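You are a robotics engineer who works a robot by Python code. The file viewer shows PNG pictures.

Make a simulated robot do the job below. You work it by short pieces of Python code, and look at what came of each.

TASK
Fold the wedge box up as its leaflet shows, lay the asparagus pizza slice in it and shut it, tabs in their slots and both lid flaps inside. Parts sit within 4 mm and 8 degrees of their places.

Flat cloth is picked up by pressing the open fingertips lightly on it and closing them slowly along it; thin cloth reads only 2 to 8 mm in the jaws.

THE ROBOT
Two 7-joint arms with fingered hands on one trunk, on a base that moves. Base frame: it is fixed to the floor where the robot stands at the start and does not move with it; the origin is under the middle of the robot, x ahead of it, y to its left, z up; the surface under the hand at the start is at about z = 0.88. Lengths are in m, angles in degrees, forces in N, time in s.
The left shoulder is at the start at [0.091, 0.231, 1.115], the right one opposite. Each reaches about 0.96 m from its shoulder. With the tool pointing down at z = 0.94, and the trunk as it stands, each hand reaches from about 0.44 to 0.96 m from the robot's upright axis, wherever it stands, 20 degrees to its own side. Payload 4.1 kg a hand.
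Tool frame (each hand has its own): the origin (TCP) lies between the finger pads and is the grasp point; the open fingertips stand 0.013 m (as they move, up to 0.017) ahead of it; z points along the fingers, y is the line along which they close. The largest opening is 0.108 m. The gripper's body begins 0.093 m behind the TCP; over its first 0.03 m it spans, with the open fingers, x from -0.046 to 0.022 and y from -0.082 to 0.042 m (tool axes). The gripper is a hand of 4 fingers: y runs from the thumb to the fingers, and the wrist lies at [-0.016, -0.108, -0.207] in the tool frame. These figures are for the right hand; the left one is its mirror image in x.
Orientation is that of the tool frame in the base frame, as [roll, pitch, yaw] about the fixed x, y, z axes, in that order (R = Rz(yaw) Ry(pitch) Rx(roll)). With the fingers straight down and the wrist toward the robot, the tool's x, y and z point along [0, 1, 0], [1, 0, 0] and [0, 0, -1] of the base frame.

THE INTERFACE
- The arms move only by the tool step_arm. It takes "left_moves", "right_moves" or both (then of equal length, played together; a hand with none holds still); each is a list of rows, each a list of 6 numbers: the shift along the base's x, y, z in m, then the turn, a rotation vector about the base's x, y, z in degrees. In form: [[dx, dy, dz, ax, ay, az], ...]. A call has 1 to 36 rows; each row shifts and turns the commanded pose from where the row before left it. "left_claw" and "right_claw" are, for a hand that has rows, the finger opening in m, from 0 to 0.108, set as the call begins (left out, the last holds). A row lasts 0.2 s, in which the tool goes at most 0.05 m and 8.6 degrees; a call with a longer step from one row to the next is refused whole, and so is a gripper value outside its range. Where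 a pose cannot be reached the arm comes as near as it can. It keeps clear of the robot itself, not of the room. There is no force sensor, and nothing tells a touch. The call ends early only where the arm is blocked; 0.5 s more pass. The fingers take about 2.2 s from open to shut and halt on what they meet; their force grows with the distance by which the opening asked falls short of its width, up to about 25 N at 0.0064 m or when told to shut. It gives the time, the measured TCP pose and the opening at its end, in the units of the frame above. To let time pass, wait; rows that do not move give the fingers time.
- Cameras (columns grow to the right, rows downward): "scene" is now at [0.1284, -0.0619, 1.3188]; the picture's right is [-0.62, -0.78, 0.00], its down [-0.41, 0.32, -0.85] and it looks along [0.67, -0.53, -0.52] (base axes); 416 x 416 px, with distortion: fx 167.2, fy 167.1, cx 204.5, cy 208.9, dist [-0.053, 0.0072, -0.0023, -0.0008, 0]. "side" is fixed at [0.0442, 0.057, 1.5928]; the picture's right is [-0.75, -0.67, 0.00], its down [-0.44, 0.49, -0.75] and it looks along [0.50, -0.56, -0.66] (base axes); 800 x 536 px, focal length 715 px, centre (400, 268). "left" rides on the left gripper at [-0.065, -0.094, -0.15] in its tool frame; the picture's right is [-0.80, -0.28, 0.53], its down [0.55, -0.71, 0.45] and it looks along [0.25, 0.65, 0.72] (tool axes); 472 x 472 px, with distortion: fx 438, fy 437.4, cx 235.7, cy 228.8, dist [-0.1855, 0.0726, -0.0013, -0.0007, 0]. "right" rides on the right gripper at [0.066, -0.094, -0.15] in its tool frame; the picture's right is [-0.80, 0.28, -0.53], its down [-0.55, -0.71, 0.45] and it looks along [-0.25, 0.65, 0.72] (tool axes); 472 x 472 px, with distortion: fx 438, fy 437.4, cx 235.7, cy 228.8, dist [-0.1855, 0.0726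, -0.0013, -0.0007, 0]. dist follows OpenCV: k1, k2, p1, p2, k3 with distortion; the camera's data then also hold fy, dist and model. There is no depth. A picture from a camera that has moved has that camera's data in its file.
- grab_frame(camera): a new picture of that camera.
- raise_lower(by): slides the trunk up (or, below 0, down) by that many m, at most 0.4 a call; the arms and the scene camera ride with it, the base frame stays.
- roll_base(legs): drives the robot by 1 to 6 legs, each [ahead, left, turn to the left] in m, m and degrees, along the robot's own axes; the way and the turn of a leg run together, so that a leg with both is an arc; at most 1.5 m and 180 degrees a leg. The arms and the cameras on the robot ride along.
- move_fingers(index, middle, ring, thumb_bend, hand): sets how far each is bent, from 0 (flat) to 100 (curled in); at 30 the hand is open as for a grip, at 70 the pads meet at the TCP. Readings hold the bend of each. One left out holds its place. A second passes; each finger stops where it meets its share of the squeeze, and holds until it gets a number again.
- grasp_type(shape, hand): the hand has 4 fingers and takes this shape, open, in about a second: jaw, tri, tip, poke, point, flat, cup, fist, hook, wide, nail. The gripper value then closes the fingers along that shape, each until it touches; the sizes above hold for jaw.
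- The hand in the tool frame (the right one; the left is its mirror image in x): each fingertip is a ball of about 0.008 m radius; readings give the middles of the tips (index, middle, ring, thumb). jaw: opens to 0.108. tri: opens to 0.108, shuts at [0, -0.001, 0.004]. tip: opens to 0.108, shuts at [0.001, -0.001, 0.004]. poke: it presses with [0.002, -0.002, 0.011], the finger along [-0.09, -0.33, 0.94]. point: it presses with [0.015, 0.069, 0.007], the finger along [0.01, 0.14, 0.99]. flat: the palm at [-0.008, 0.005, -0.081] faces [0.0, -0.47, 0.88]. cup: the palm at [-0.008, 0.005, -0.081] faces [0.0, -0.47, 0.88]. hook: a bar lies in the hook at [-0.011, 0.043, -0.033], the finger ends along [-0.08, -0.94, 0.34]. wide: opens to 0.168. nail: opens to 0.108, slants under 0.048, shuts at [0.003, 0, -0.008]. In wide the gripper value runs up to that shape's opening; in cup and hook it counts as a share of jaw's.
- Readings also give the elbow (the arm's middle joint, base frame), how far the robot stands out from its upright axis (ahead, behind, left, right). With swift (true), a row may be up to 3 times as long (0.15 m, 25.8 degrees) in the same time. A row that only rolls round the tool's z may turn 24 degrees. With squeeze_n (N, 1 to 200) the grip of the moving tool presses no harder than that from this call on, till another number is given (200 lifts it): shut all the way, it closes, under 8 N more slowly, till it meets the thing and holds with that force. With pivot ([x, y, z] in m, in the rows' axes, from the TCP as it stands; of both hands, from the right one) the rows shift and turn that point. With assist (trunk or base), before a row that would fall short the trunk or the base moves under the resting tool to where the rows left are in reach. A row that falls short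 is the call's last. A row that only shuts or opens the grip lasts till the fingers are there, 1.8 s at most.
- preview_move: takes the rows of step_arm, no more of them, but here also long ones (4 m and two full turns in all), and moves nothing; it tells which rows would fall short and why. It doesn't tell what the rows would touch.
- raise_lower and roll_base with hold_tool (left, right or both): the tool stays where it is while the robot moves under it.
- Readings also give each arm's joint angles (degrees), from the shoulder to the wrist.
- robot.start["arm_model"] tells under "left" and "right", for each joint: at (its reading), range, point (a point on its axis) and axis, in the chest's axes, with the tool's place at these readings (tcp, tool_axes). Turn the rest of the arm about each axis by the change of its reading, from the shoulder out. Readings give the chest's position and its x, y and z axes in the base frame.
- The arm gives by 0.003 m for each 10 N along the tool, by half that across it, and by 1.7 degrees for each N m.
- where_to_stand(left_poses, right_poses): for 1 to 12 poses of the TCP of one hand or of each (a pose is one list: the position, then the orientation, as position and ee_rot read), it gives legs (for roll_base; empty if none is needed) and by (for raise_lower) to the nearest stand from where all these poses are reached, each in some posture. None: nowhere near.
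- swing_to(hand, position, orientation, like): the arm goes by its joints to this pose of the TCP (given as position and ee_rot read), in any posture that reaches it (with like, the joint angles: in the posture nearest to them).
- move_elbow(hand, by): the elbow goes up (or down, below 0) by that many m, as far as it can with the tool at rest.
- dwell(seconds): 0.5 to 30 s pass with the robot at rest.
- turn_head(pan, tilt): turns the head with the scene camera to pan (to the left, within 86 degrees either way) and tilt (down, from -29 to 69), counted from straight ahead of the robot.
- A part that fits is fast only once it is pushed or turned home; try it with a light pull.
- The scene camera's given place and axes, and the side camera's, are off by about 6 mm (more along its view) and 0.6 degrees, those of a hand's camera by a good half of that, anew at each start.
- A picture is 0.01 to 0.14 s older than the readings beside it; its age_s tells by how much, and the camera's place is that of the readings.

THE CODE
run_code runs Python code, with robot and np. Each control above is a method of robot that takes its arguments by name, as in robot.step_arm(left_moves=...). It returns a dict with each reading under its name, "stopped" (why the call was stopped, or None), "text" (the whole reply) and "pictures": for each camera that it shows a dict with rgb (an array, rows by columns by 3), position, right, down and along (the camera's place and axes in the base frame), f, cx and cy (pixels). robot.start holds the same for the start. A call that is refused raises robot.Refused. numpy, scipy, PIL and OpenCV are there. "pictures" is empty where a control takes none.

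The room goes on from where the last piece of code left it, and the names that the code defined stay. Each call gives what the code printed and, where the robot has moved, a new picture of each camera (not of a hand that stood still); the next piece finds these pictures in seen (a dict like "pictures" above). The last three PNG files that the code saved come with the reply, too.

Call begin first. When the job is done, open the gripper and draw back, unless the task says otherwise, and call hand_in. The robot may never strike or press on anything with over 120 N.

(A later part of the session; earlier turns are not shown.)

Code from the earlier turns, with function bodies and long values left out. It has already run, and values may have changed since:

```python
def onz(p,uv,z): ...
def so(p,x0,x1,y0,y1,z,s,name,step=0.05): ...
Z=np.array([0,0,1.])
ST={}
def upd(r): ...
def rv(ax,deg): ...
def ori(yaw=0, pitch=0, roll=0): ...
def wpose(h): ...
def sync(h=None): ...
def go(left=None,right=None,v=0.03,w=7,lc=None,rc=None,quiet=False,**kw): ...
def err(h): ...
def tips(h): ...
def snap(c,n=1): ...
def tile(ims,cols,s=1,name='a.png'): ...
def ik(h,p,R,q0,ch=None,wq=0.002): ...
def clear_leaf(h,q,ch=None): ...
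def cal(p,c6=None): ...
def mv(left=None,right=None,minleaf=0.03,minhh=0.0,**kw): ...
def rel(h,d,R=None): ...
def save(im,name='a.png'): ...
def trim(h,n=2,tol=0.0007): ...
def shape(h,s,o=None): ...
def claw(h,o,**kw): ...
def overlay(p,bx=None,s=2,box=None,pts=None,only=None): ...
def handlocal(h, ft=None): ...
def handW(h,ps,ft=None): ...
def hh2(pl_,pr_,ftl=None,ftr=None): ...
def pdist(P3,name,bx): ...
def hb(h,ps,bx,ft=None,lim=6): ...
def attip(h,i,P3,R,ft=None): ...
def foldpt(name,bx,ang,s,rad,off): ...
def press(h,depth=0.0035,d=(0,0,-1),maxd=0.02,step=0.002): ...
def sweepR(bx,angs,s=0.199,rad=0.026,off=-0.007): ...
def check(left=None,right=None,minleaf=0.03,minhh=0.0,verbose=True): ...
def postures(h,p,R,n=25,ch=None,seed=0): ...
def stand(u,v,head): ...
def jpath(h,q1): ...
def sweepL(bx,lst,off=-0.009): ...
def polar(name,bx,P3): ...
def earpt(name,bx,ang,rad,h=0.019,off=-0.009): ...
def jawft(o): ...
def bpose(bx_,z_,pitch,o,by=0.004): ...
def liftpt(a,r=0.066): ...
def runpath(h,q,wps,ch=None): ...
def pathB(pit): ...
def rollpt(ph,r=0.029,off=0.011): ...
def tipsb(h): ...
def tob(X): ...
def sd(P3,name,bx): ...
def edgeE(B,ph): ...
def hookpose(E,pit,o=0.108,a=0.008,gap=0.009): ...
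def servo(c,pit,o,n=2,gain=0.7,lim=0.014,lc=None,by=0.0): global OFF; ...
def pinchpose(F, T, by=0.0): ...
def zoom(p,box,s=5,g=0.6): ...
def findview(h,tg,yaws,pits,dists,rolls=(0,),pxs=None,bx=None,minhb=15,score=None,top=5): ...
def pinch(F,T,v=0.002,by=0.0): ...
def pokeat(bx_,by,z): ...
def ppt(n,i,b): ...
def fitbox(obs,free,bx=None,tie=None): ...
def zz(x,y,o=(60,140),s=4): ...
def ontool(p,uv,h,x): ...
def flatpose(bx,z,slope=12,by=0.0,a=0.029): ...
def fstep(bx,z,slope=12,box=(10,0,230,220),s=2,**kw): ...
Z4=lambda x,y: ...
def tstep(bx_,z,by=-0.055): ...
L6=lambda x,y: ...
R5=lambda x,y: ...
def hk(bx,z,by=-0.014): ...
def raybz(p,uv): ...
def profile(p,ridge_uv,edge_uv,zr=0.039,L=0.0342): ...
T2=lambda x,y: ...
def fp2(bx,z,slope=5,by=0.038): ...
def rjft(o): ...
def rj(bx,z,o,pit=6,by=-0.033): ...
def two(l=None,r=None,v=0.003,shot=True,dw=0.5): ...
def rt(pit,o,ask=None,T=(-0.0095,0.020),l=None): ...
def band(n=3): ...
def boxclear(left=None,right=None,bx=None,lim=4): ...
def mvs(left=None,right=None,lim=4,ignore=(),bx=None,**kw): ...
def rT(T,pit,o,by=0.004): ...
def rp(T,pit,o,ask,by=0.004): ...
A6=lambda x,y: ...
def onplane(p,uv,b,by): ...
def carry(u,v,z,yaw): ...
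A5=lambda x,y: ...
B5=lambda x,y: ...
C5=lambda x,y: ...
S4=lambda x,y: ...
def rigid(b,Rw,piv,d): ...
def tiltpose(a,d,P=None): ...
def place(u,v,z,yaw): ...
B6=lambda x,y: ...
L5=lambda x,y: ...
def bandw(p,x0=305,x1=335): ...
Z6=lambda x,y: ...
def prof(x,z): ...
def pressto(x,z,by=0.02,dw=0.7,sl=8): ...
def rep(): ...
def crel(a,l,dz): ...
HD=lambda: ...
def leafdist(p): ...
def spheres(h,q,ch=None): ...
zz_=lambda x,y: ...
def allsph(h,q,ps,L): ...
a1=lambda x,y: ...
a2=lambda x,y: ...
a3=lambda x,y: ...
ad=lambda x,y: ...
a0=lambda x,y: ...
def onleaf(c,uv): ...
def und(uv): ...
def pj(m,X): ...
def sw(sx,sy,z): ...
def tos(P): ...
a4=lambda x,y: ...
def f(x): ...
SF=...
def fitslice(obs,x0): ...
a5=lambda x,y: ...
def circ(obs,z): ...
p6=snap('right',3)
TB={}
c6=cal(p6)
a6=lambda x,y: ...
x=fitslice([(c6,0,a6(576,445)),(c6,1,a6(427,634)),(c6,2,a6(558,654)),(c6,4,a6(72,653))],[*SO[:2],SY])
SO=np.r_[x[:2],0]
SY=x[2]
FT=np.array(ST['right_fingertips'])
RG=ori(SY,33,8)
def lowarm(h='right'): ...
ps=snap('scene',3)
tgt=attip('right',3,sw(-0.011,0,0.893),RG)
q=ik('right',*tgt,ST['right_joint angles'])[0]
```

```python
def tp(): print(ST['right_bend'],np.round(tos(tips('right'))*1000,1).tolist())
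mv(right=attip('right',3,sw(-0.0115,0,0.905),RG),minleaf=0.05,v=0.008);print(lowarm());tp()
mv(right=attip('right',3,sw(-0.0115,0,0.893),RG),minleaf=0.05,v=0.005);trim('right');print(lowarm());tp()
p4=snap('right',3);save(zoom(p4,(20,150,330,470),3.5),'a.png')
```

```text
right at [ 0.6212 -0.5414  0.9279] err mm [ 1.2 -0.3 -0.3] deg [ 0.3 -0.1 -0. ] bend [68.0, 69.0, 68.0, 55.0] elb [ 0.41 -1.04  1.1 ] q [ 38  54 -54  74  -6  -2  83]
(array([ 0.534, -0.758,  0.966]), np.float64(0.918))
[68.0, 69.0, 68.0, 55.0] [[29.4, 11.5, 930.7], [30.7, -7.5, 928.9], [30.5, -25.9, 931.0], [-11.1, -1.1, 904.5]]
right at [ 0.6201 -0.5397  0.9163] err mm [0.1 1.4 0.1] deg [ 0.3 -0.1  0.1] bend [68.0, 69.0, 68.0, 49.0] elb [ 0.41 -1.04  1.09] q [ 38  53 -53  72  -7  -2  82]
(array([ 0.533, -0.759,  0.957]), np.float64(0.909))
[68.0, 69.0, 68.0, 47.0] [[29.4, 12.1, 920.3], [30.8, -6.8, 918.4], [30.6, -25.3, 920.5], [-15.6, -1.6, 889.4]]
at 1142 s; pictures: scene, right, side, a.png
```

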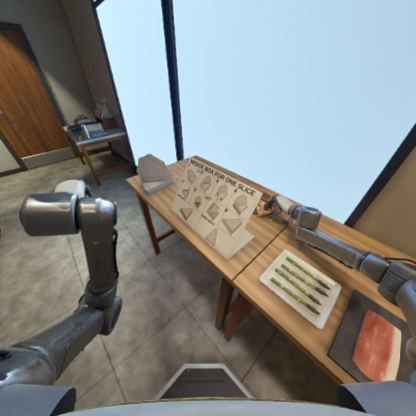

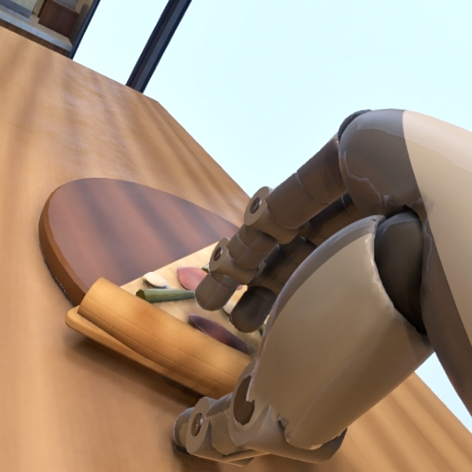

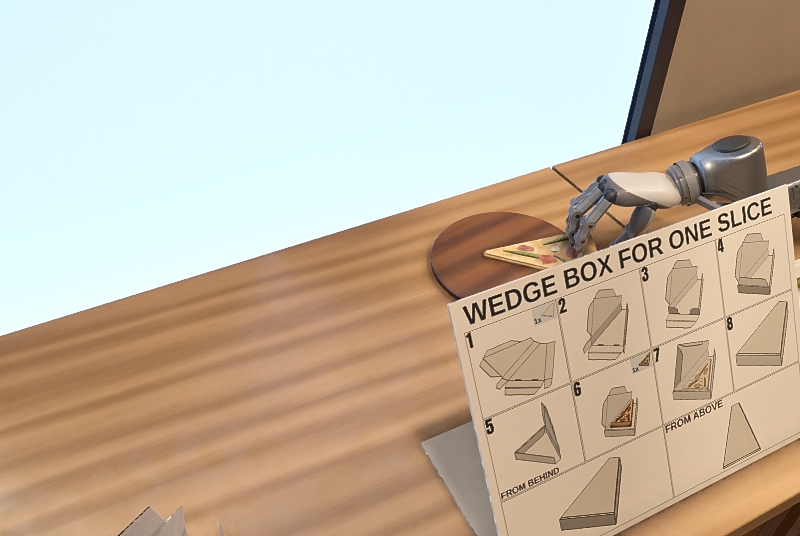

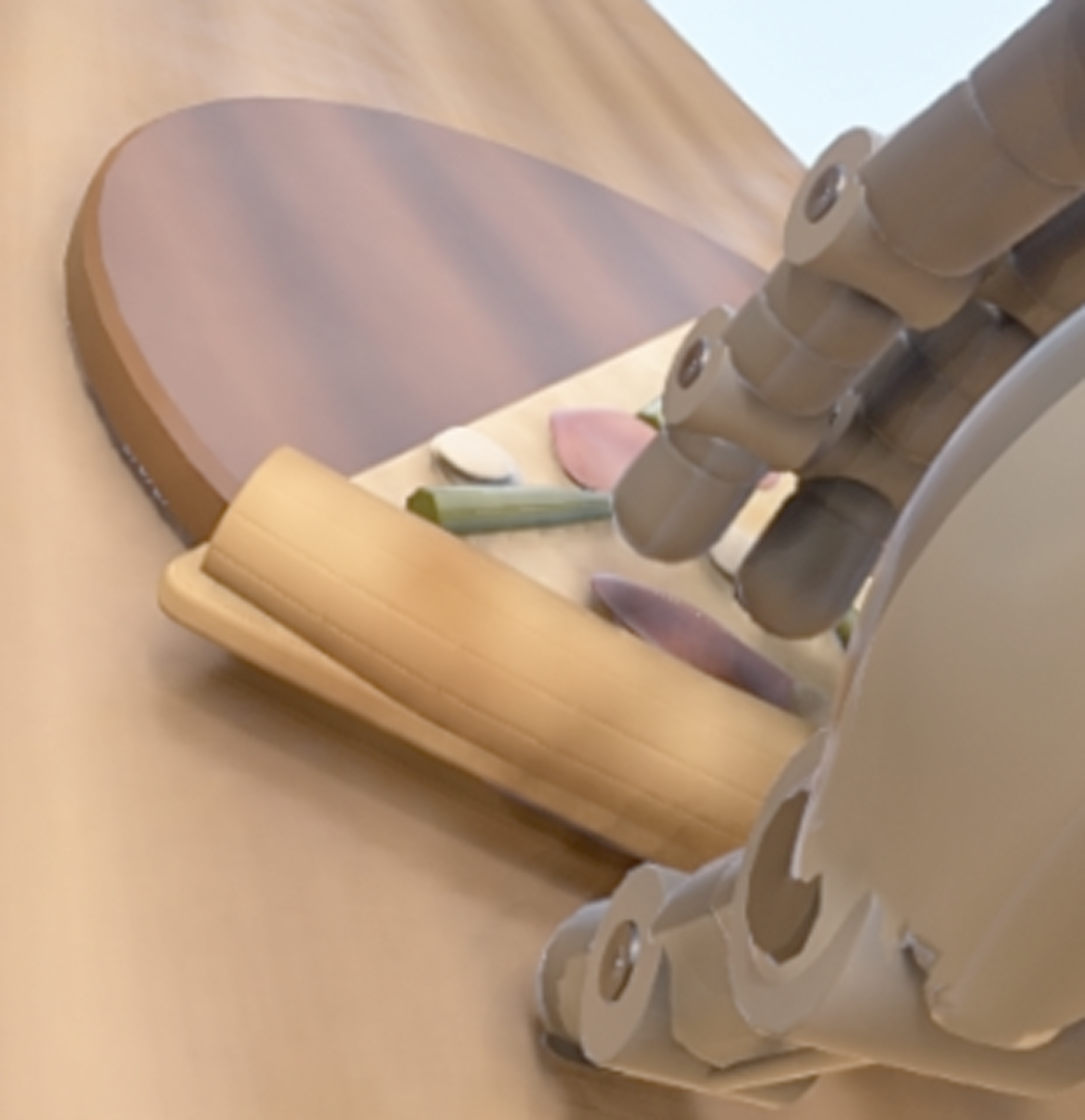

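```python
go(right=rel('right',rv(Z,SY).apply([-0.003,0,0.002])),v=0.003,quiet=True)
upd(robot.move_fingers(thumb_bend=48,hand='right'));tp();upd(robot.dwell(seconds=1.5));tp();print(np.round(np.array(ST['right_fingertips'])*1000,1).tolist())
FT=np.array(ST['right_fingertips'])
for pit,rol in((27,8),(30,8),(33,8)):
    R=ori(SY,pit,rol);P=attip('right',3,sw(-0.008,0,0.8875),R)[0]
    print(pit,rol)
    for f_ in (70,72,74,76): print('  ',f_,np.round(tos(P+R.apply(TB[f_][:3]))*1000,1).tolist())
```

```text
[68.0, 69.0, 68.0, 50.0] [[24.8, 13.5, 921.8], [26.1, -5.5, 919.9], [25.9, -23.9, 922.0], [-15.0, 0.5, 893.5]]
[68.0, 69.0, 68.0, 50.0] [[24.8, 13.5, 921.9], [26.1, -5.5, 920.0], [25.9, -23.9, 922.1], [-15.0, 0.5, 893.6]]
[[9.2, 9.8, 4.4], [-9.9, 9.9, 4.0], [-27.9, 10.9, -0.4], [-4.1, -39.0, 4.4]]
27 8
   70 [[32.0, 12.5, 909.6], [34.4, -6.2, 908.4], [33.1, -22.9, 910.1]]
   72 [[27.3, 11.6, 910.9], [29.5, -6.7, 910.0], [29.1, -23.0, 909.8]]
   74 [[20.9, 10.1, 910.9], [23.3, -7.8, 910.9], [20.8, -24.3, 911.6]]
   76 [[16.2, 8.6, 911.1], [17.5, -8.8, 913.5], [16.0, -24.5, 913.2]]
30 8
   70 [[30.8, 12.5, 911.7], [33.3, -6.2, 910.6], [31.9, -22.9, 912.3]]
   72 [[26.1, 11.6, 912.7], [28.3, -6.7, 911.9], [27.9, -23.0, 911.7]]
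   74 [[19.7, 10.1, 912.4], [22.0, -7.8, 912.5], [19.5, -24.3, 913.1]]
   76 [[15.0, 8.6, 912.3], [16.1, -8.8, 914.8], [14.6, -24.5, 914.4]]
33 8
   70 [[29.5, 12.5, 913.7], [32.0, -6.2, 912.7], [30.5, -22.9, 914.3]]
   72 [[24.7, 11.6, 914.4], [26.9, -6.7, 913.8], [26.6, -23.0, 913.6]]
   74 [[18.3, 10.1, 913.8], [20.7, -7.8, 914.1], [18.1, -24.3, 914.5]]
   76 [[13.6, 8.6, 913.5], [14.6, -8.8, 916.0], [13.1, -24.5, 915.5]]
at 1145 s; pictures: scene, right, side
```

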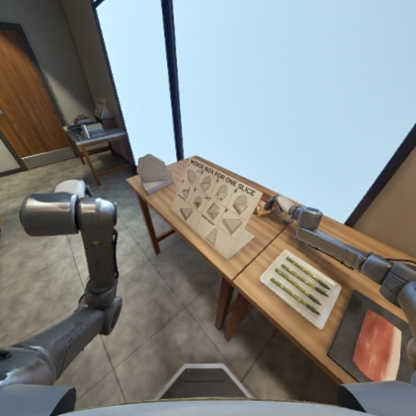

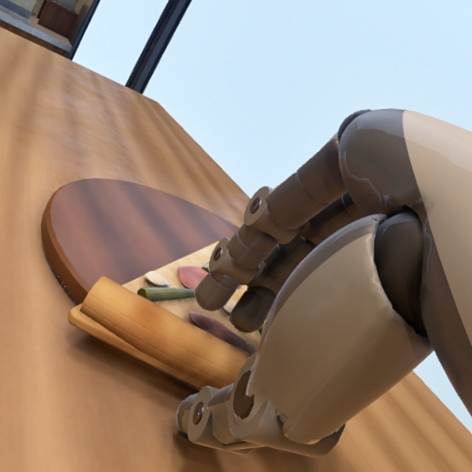

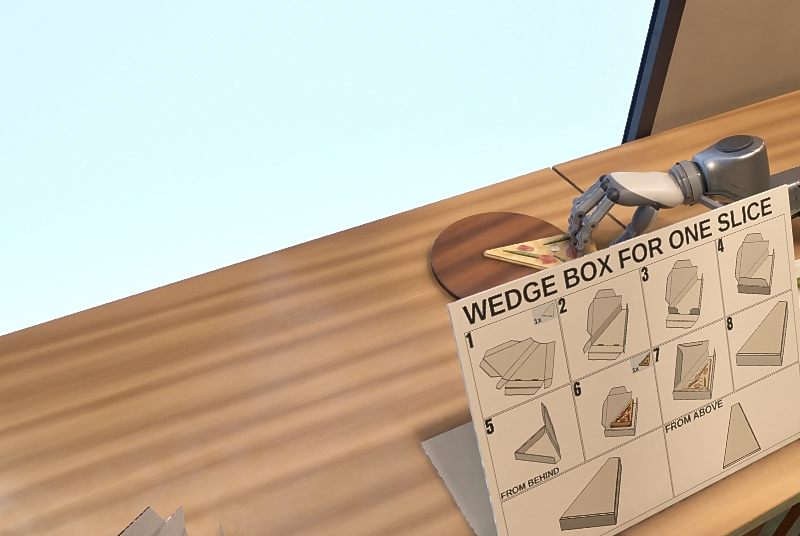

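```python
RG=ori(SY,29,8)
upd(robot.move_fingers(index=71,middle=71,ring=71,hand='right'))
go(right=attip('right',3,sw(-0.011,0,0.891),RG),v=0.003,w=1.5,squeeze_n=20);trim('right');tp()
d=sw(-0.0085,0,0.8877)-tips('right')[3]
go(right=rel('right',d),v=0.002);tp()
pa=snap('right',2)
upd(robot.move_fingers(index=82,middle=82,ring=82,hand='right'));tp();upd(robot.dwell(seconds=1));tp()
pb=snap('right',2)
tile([zoom(x,(20,150,330,470),2.3) for x in(pa,pb)],2,1,'a.png')
```

```text
right at [ 0.6194 -0.541   0.9158] err mm [-0.9 -1.4  1.6] deg [ 0.5  0.  -0.1] bend [71.0, 71.0, 71.0, 55.0] elb [ 0.42 -1.03  1.11] q [ 42  56 -62  73  -3  -3  85]
[71.0, 71.0, 71.0, 55.0] [[25.9, 12.2, 916.1], [27.3, -5.9, 914.4], [27.4, -23.4, 916.3], [-11.3, 0.1, 894.3]]
right at [ 0.6215 -0.5396  0.9109] err mm [-0.3 -2.4  3.2] deg [-0.1 -0.1  0. ] bend [71.0, 71.0, 71.0, 55.0] elb [ 0.42 -1.03  1.12] q [ 43  56 -63  72  -2  -3  85]
[71.0, 71.0, 71.0, 55.0] [[26.6, 10.9, 911.5], [27.4, -7.2, 910.3], [28.2, -24.7, 911.7], [-10.5, -1.2, 889.5]]
[73.0, 75.0, 77.0, 70.0] [[20.4, 11.5, 914.1], [14.9, -7.3, 914.0], [8.7, -23.6, 913.7], [-10.4, 1.7, 888.8]]
[75.0, 76.0, 78.0, 44.0] [[16.2, 11.1, 913.9], [14.0, -6.7, 912.9], [6.5, -23.3, 913.5], [-14.8, 0.6, 889.7]]
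at 1152 s; pictures: scene, right, side, a.png
```

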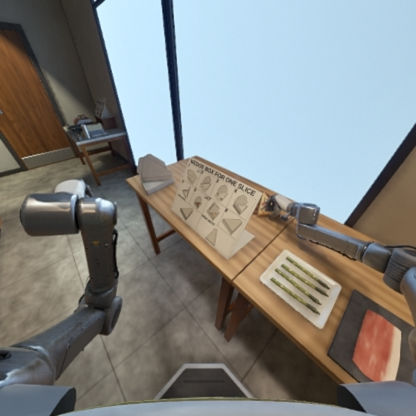

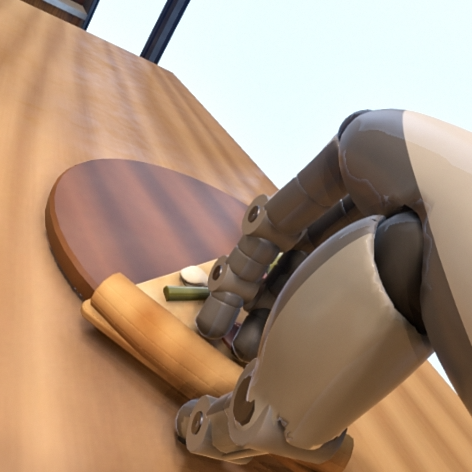

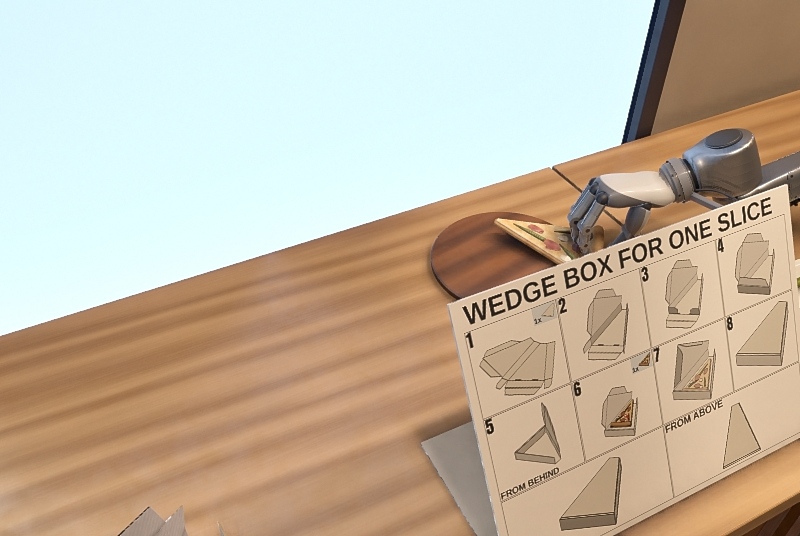

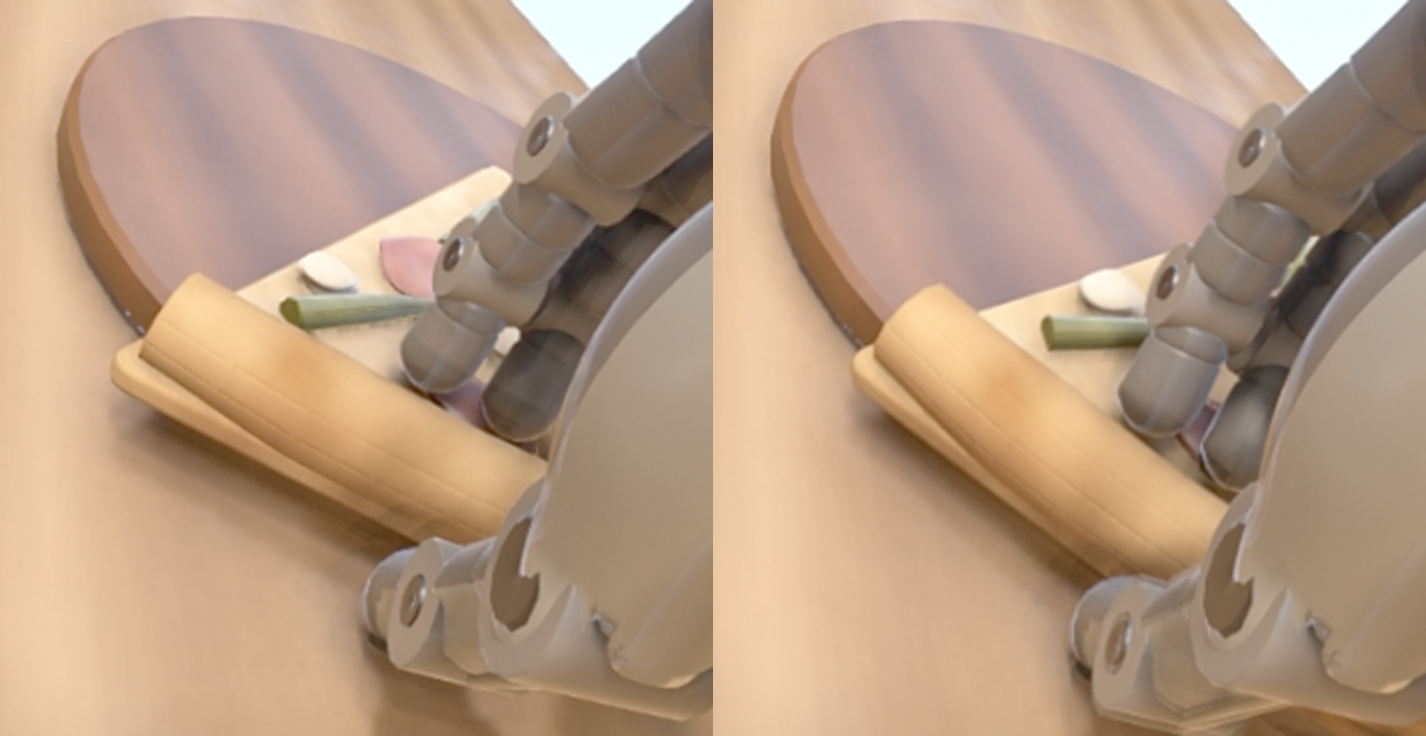

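```python
pd0=snap('side',2)
go(right=rel('right',[0,0,0.012]),v=0.002,quiet=True);tp();pa=snap('right',2)
upd(robot.dwell(seconds=2));tp()
pb=snap('right',2);pd1=snap('side',2)
tile([zoom(x,(20,150,380,470),2) for x in(pa,pb)],2,1,'a.png')
tile([zoom(x,(420,185,640,305),6) for x in(pd0,pd1)],1,1,'b.png')
```

```text
[76.0, 78.0, 79.0, 55.0] [[13.9, 9.2, 921.4], [9.1, -10.1, 921.8], [2.9, -26.8, 921.7], [-14.8, -2.4, 895.4]]
[76.0, 81.0, 81.0, 55.0] [[11.3, 8.2, 922.7], [-0.9, -10.3, 925.1], [-3.6, -26.4, 925.7], [-9.6, 0.3, 901.2]]
at 1156 s; pictures: scene, right, side, a.png, b.png
```

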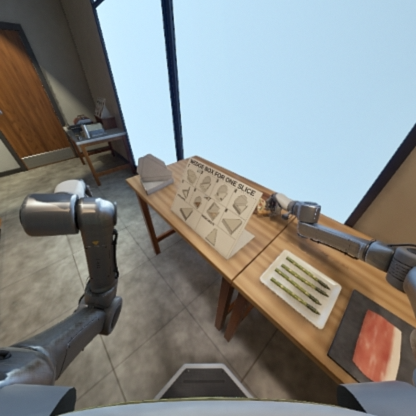

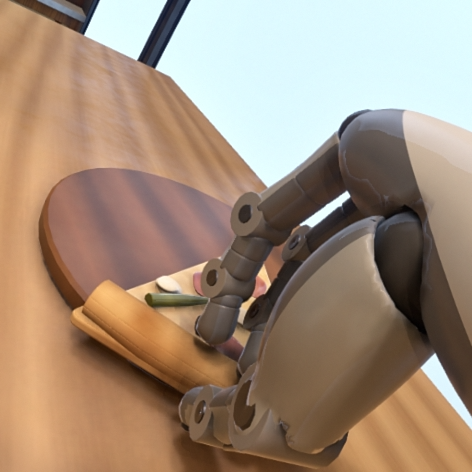

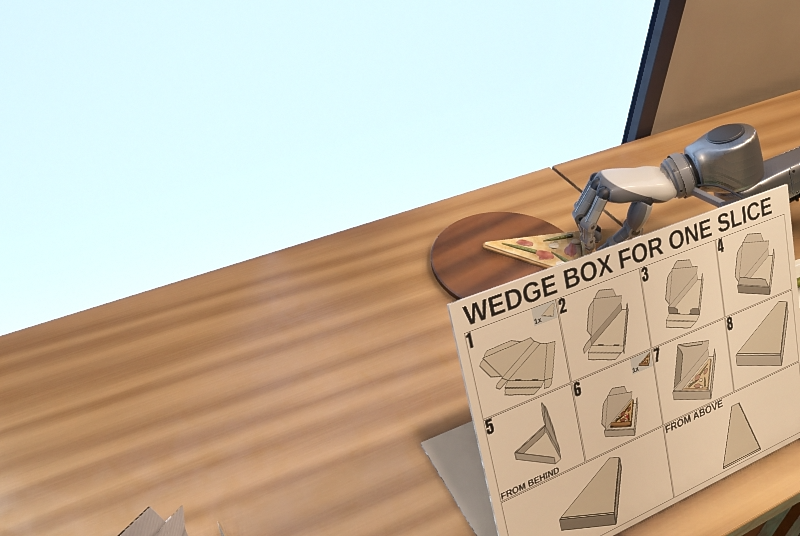

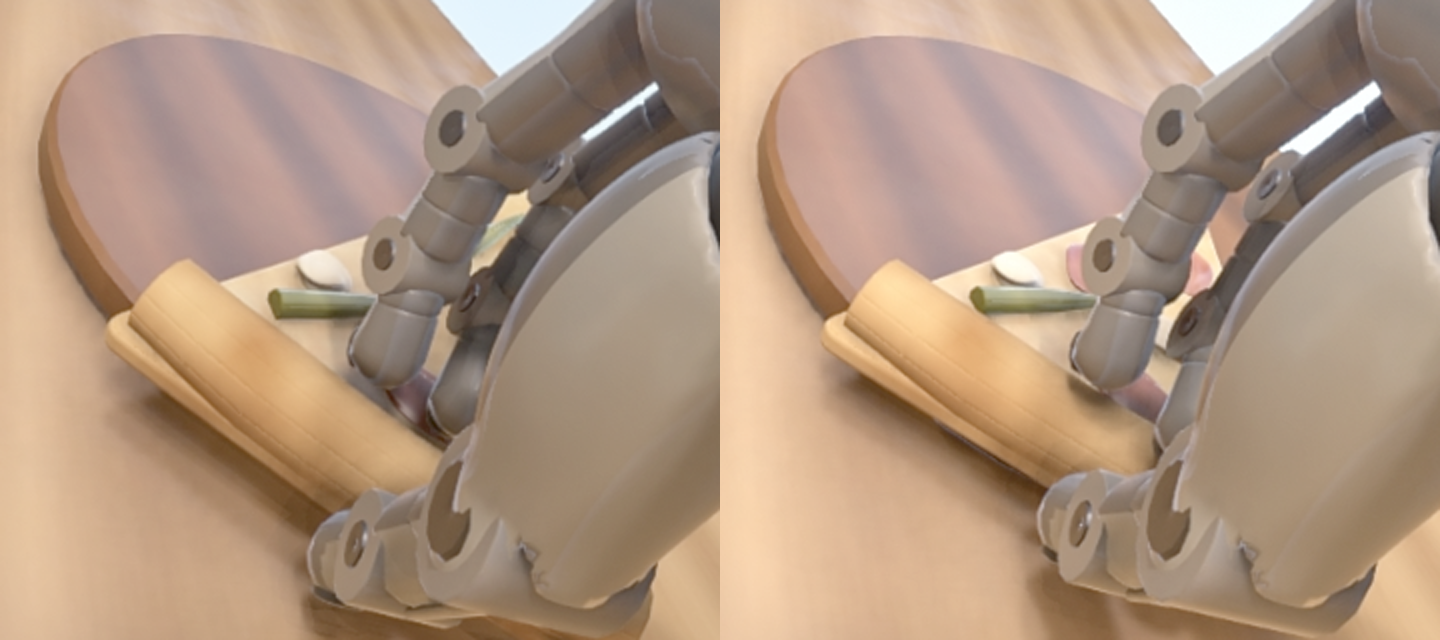

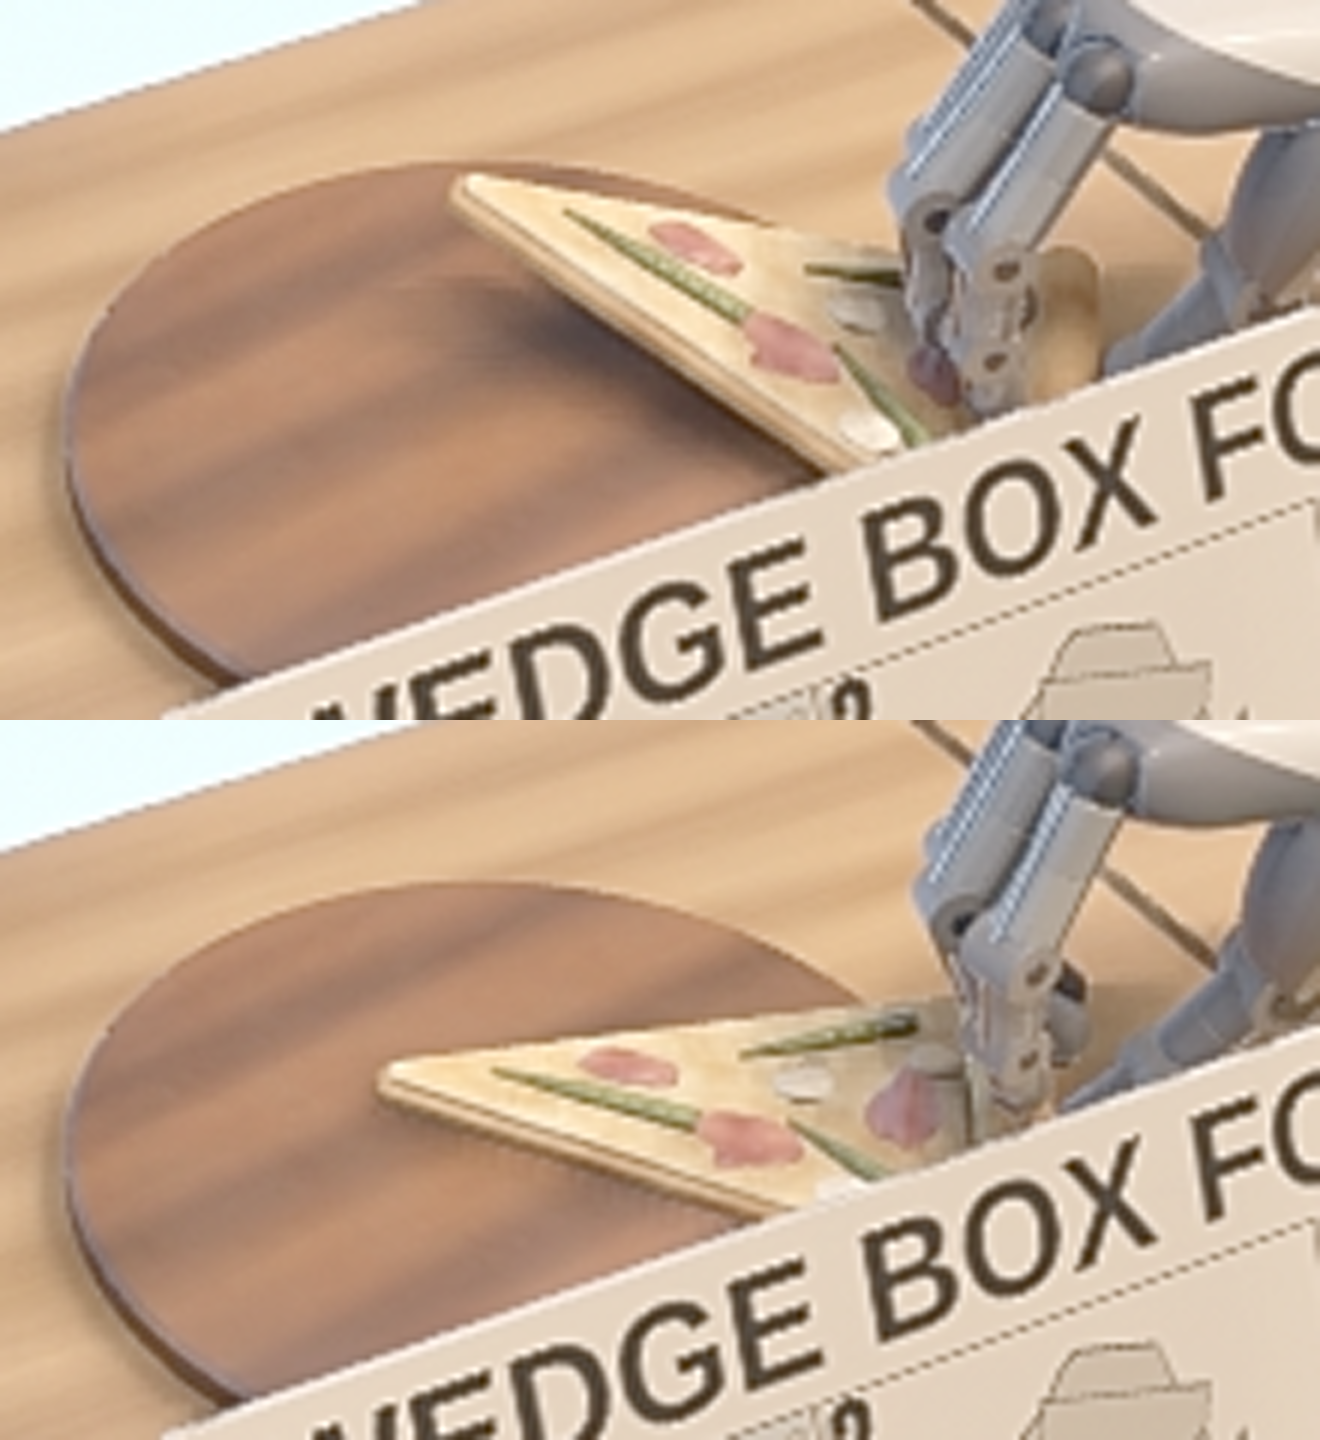

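```python
go(right=rel('right',rv(Z,SY).apply([-0.003,0,0.008])),v=0.003,quiet=True)
go(right=rel('right',[0,0,0.03]),v=0.008,quiet=True)
shape('right','jaw',0.04)
mv(right=[(sw(0.015,-0.03,0.96),ori(SY,14,7))],minleaf=0.04,v=0.012,w=3)
p6=snap('right',3)
save(overlay(p6,None,3,pts=np.array([sw(*x) for x in SF]))[200:1400,:1000],'a.png')
```

```text
right at [ 0.6462 -0.5617  0.9609] err mm [-0.8 -1.3  0.9] deg [ 0.3 -0.   0.2] bend [55.0, 55.0, 55.0, 56.0] elb [ 0.45 -0.99  1.28] q [  77   64 -110   74   20    3   95]
at 1163 s; pictures: scene, right, side, a.png
```

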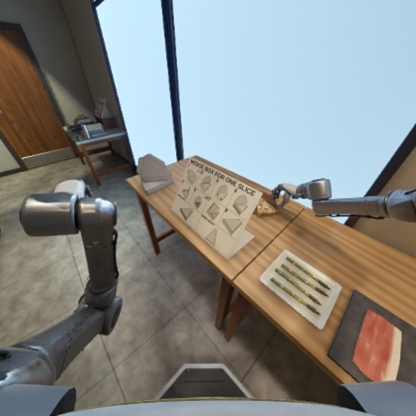

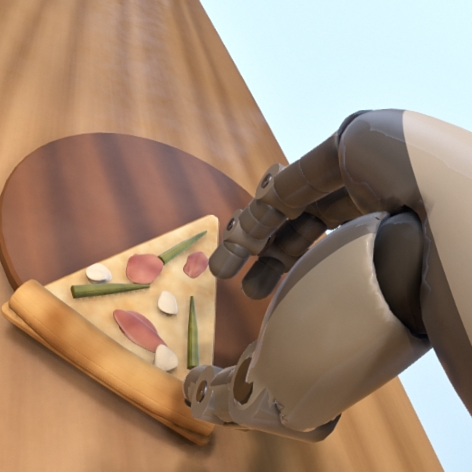

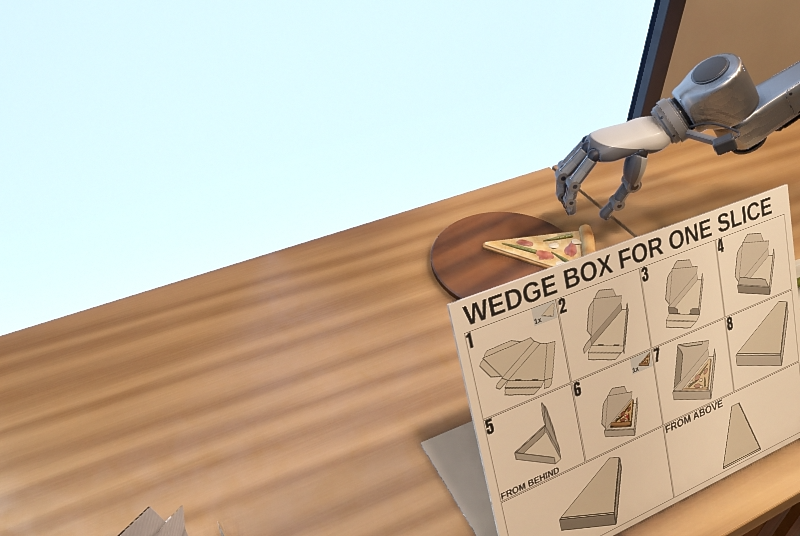

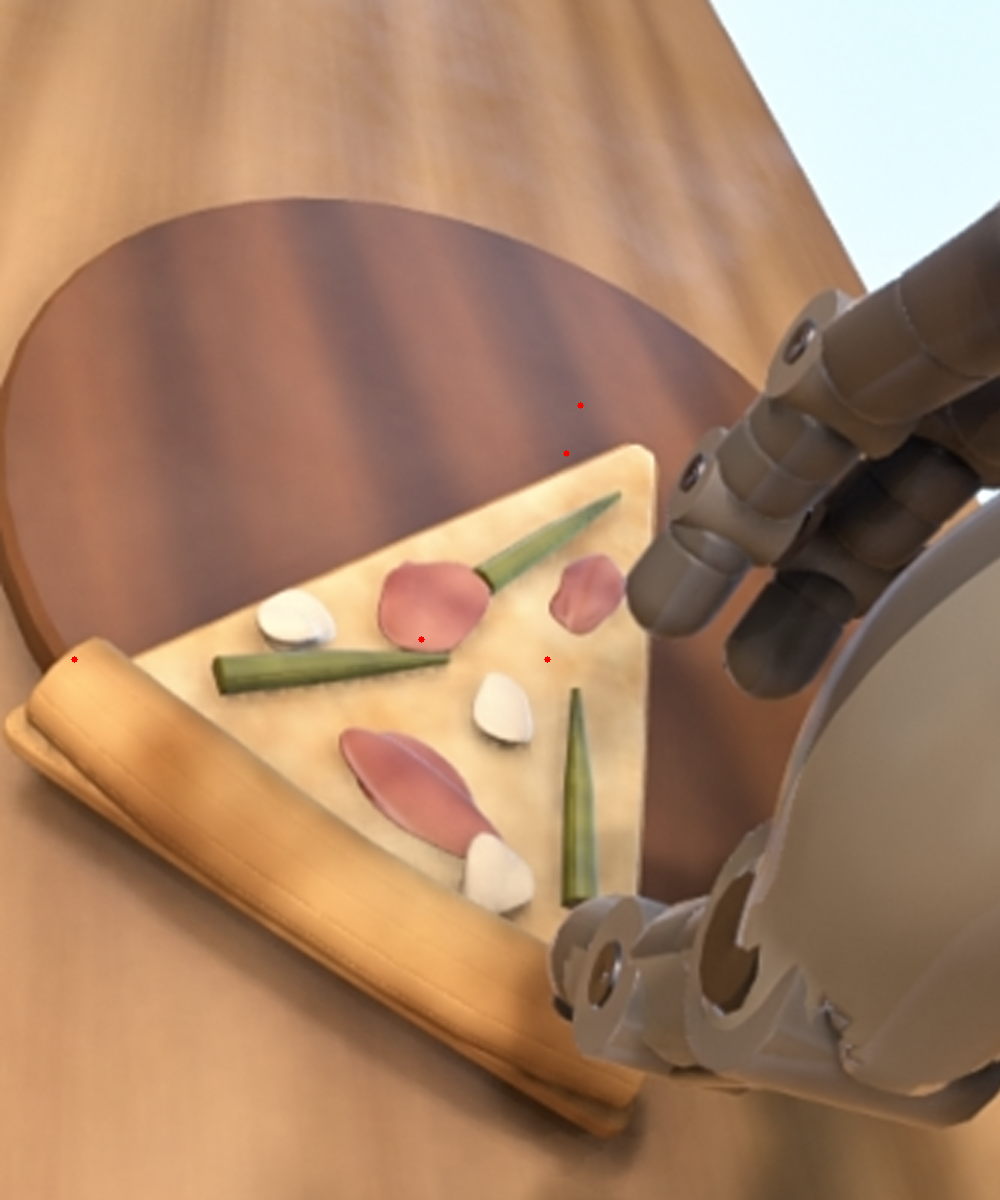

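```python
c6=cal(p6)
x=fitslice([(c6,0,a6(620,495)),(c6,1,a6(448,658)),(c6,2,a6(576,688)),(c6,4,a6(97,638))],[*SO[:2],SY]);SO=np.r_[x[:2],0];SY=x[2]
claw('right',0.030)
RG=ori(SY,24,7)
FC=np.array([[0.0085,0.0165,0.004],[-0.0097,0.0175,0.004],[-0.0275,0.0165,0],[-0.001,-0.018,0.003]])
G=attip('right',1,sw(0.0245,-0.006,0.9108),RG,FC);print(np.round(tos(G[0]+RG.apply(FC))*1000,1).tolist())
mv(right=[(G[0]+[0,0,0.04],RG),(G[0]+[0,0,0.008],RG)],minleaf=0.05,v=0.008,w=3);trim('right');tp();print(lowarm())
go(right=rel('right',G[0]-wpose('right')[0]),v=0.003);tp()
upd(robot.step_arm(right_moves=[[0]*6]*6,right_claw=0.0,squeeze_n=15));tp();print(ST['right_opening'])
upd(robot.dwell(seconds=2));tp();print(ST['right_opening'])
p4=snap('right',3);save(zoom(p4,(20,150,380,470),3.5),'a.png')
```

```text
[ 0.6114 -0.5595 54.447 ] [ 0.5 -0.9  0.2 -0.4 -0.2  0.8 -0.2  0.1]
[[22.7, 12.1, 912.4], [24.5, -6.0, 910.8], [22.9, -24.2, 912.0], [-8.8, 2.5, 898.2]]
right at [ 0.6127 -0.5535  0.9185] err mm [ 0.2 -1.   2.1] deg [0.2 0.1 0.2] bend [59.0, 59.0, 59.0, 58.0] elb [ 0.44 -1.04  1.16] q [ 49  61 -74  81  -2 -16  97]
[59.0, 59.0, 59.0, 58.0] [[27.3, 12.1, 921.8], [27.4, -5.9, 919.9], [28.1, -23.3, 922.3], [-15.0, 2.5, 904.1]]
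(array([ 0.518, -0.759,  0.99 ]), np.float64(0.942))
right at [ 0.6136 -0.5522  0.9093] err mm [ 0.7 -0.6  0.3] deg [-0.1  0.5  0.2] bend [59.0, 59.0, 59.0, 58.0] elb [ 0.43 -1.03  1.16] q [ 49  60 -74  80  -2 -16  96]
[59.0, 59.0, 59.0, 58.0] [[29.1, 11.6, 915.3], [29.2, -6.4, 913.4], [29.9, -23.8, 915.8], [-13.1, 2.0, 897.6]]
[64.0, 63.0, 64.0, 62.0] [[21.6, 10.9, 913.8], [23.7, -6.4, 911.5], [22.5, -23.0, 913.0], [-8.3, 3.4, 900.7]]
0.0185
[64.0, 64.0, 64.0, 63.0] [[21.1, 11.5, 914.0], [23.3, -5.4, 912.5], [22.4, -23.1, 913.1], [-8.0, 3.4, 900.3]]
0.0183
at 1173 s; pictures: scene, right, side, a.png
```

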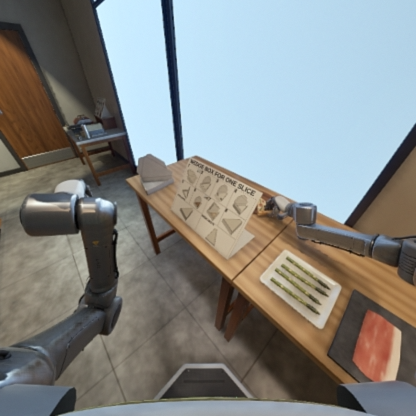

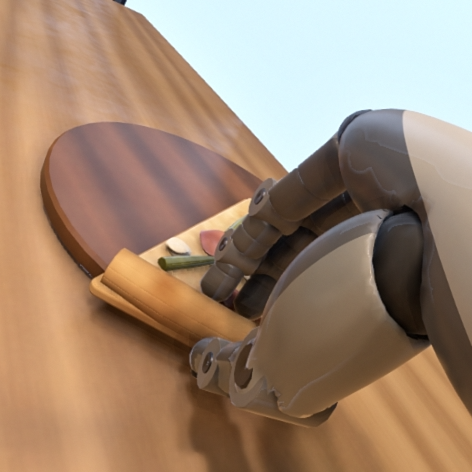

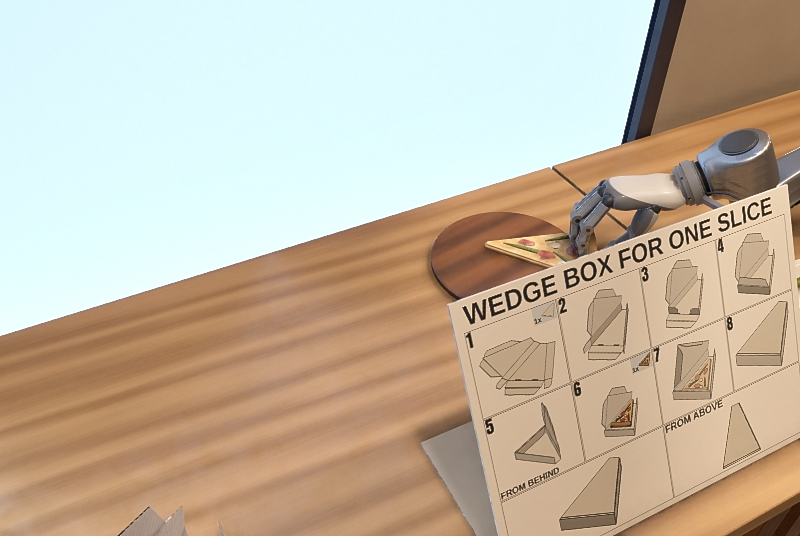

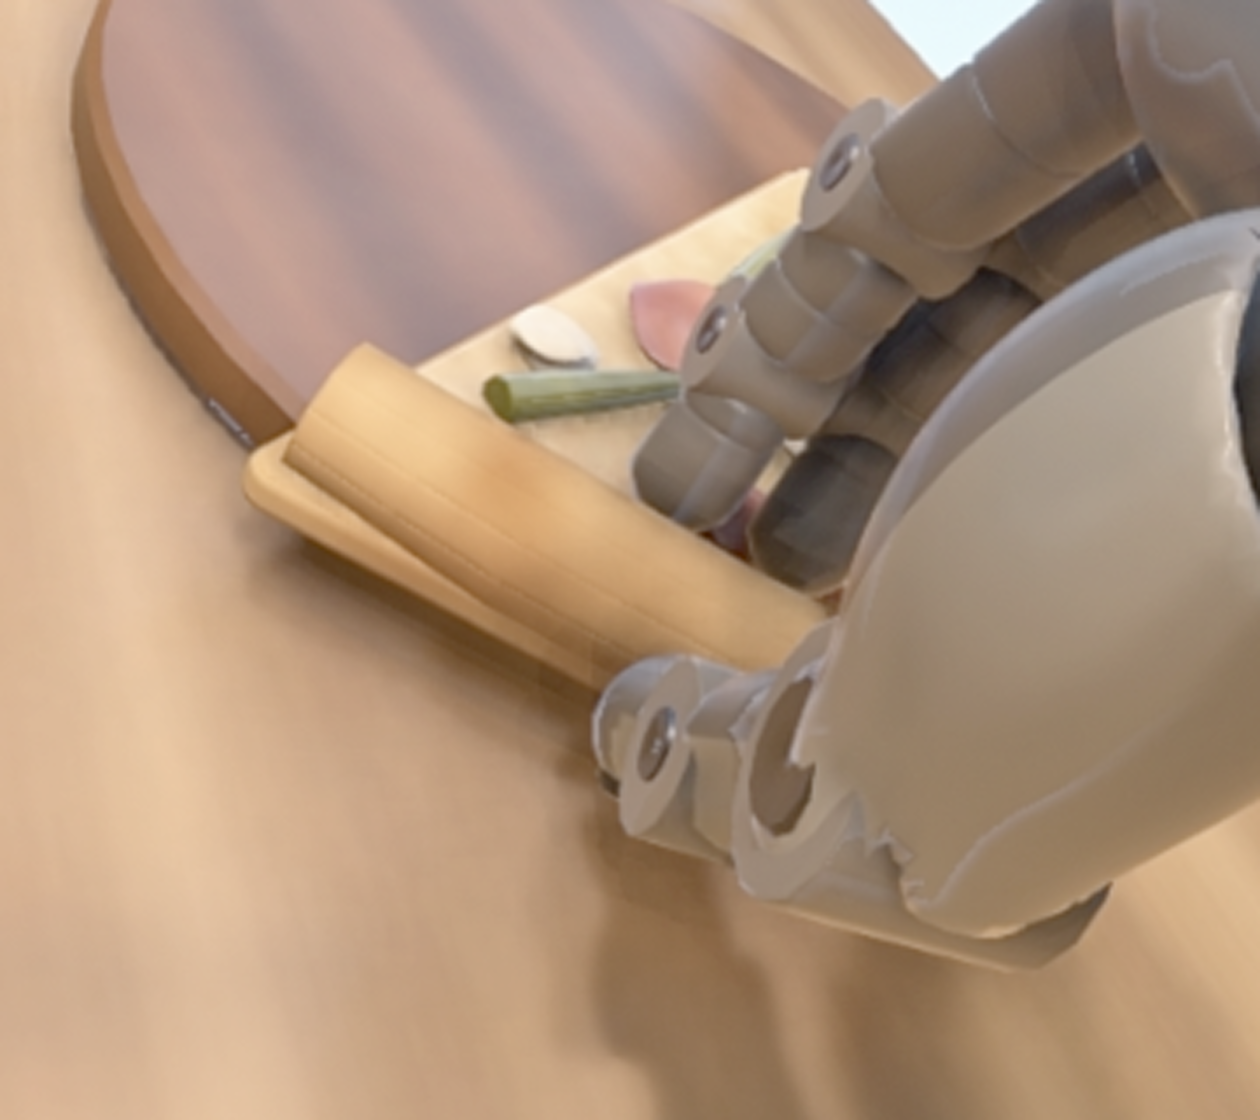

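```python
pd0=snap('side',2)
go(right=rel('right',[0,0,0.012]),v=0.002,quiet=True);tp();print(ST['right_opening']);pa=snap('right',2)
upd(robot.dwell(seconds=4));tp();print(ST['right_opening'])
pb=snap('right',2);pd1=snap('side',2)
tile([zoom(x,(50,150,290,420),2) for x in(p4,pa,pb)],3,1,'a.png')
tile([zoom(x,(420,185,640,305),6) for x in(pd0,pd1)],1,1,'b.png')
```

```text
[65.0, 64.0, 64.0, 63.0] [[22.1, 12.3, 924.4], [24.3, -4.6, 922.9], [23.5, -22.3, 923.5], [-7.0, 4.1, 910.7]]
0.0182
[65.0, 64.0, 64.0, 62.0] [[22.3, 12.2, 924.6], [24.5, -5.3, 921.8], [23.7, -22.4, 923.6], [-7.2, 3.0, 911.7]]
0.0187
at 1179 s; pictures: scene, right, side, a.png, b.png
```

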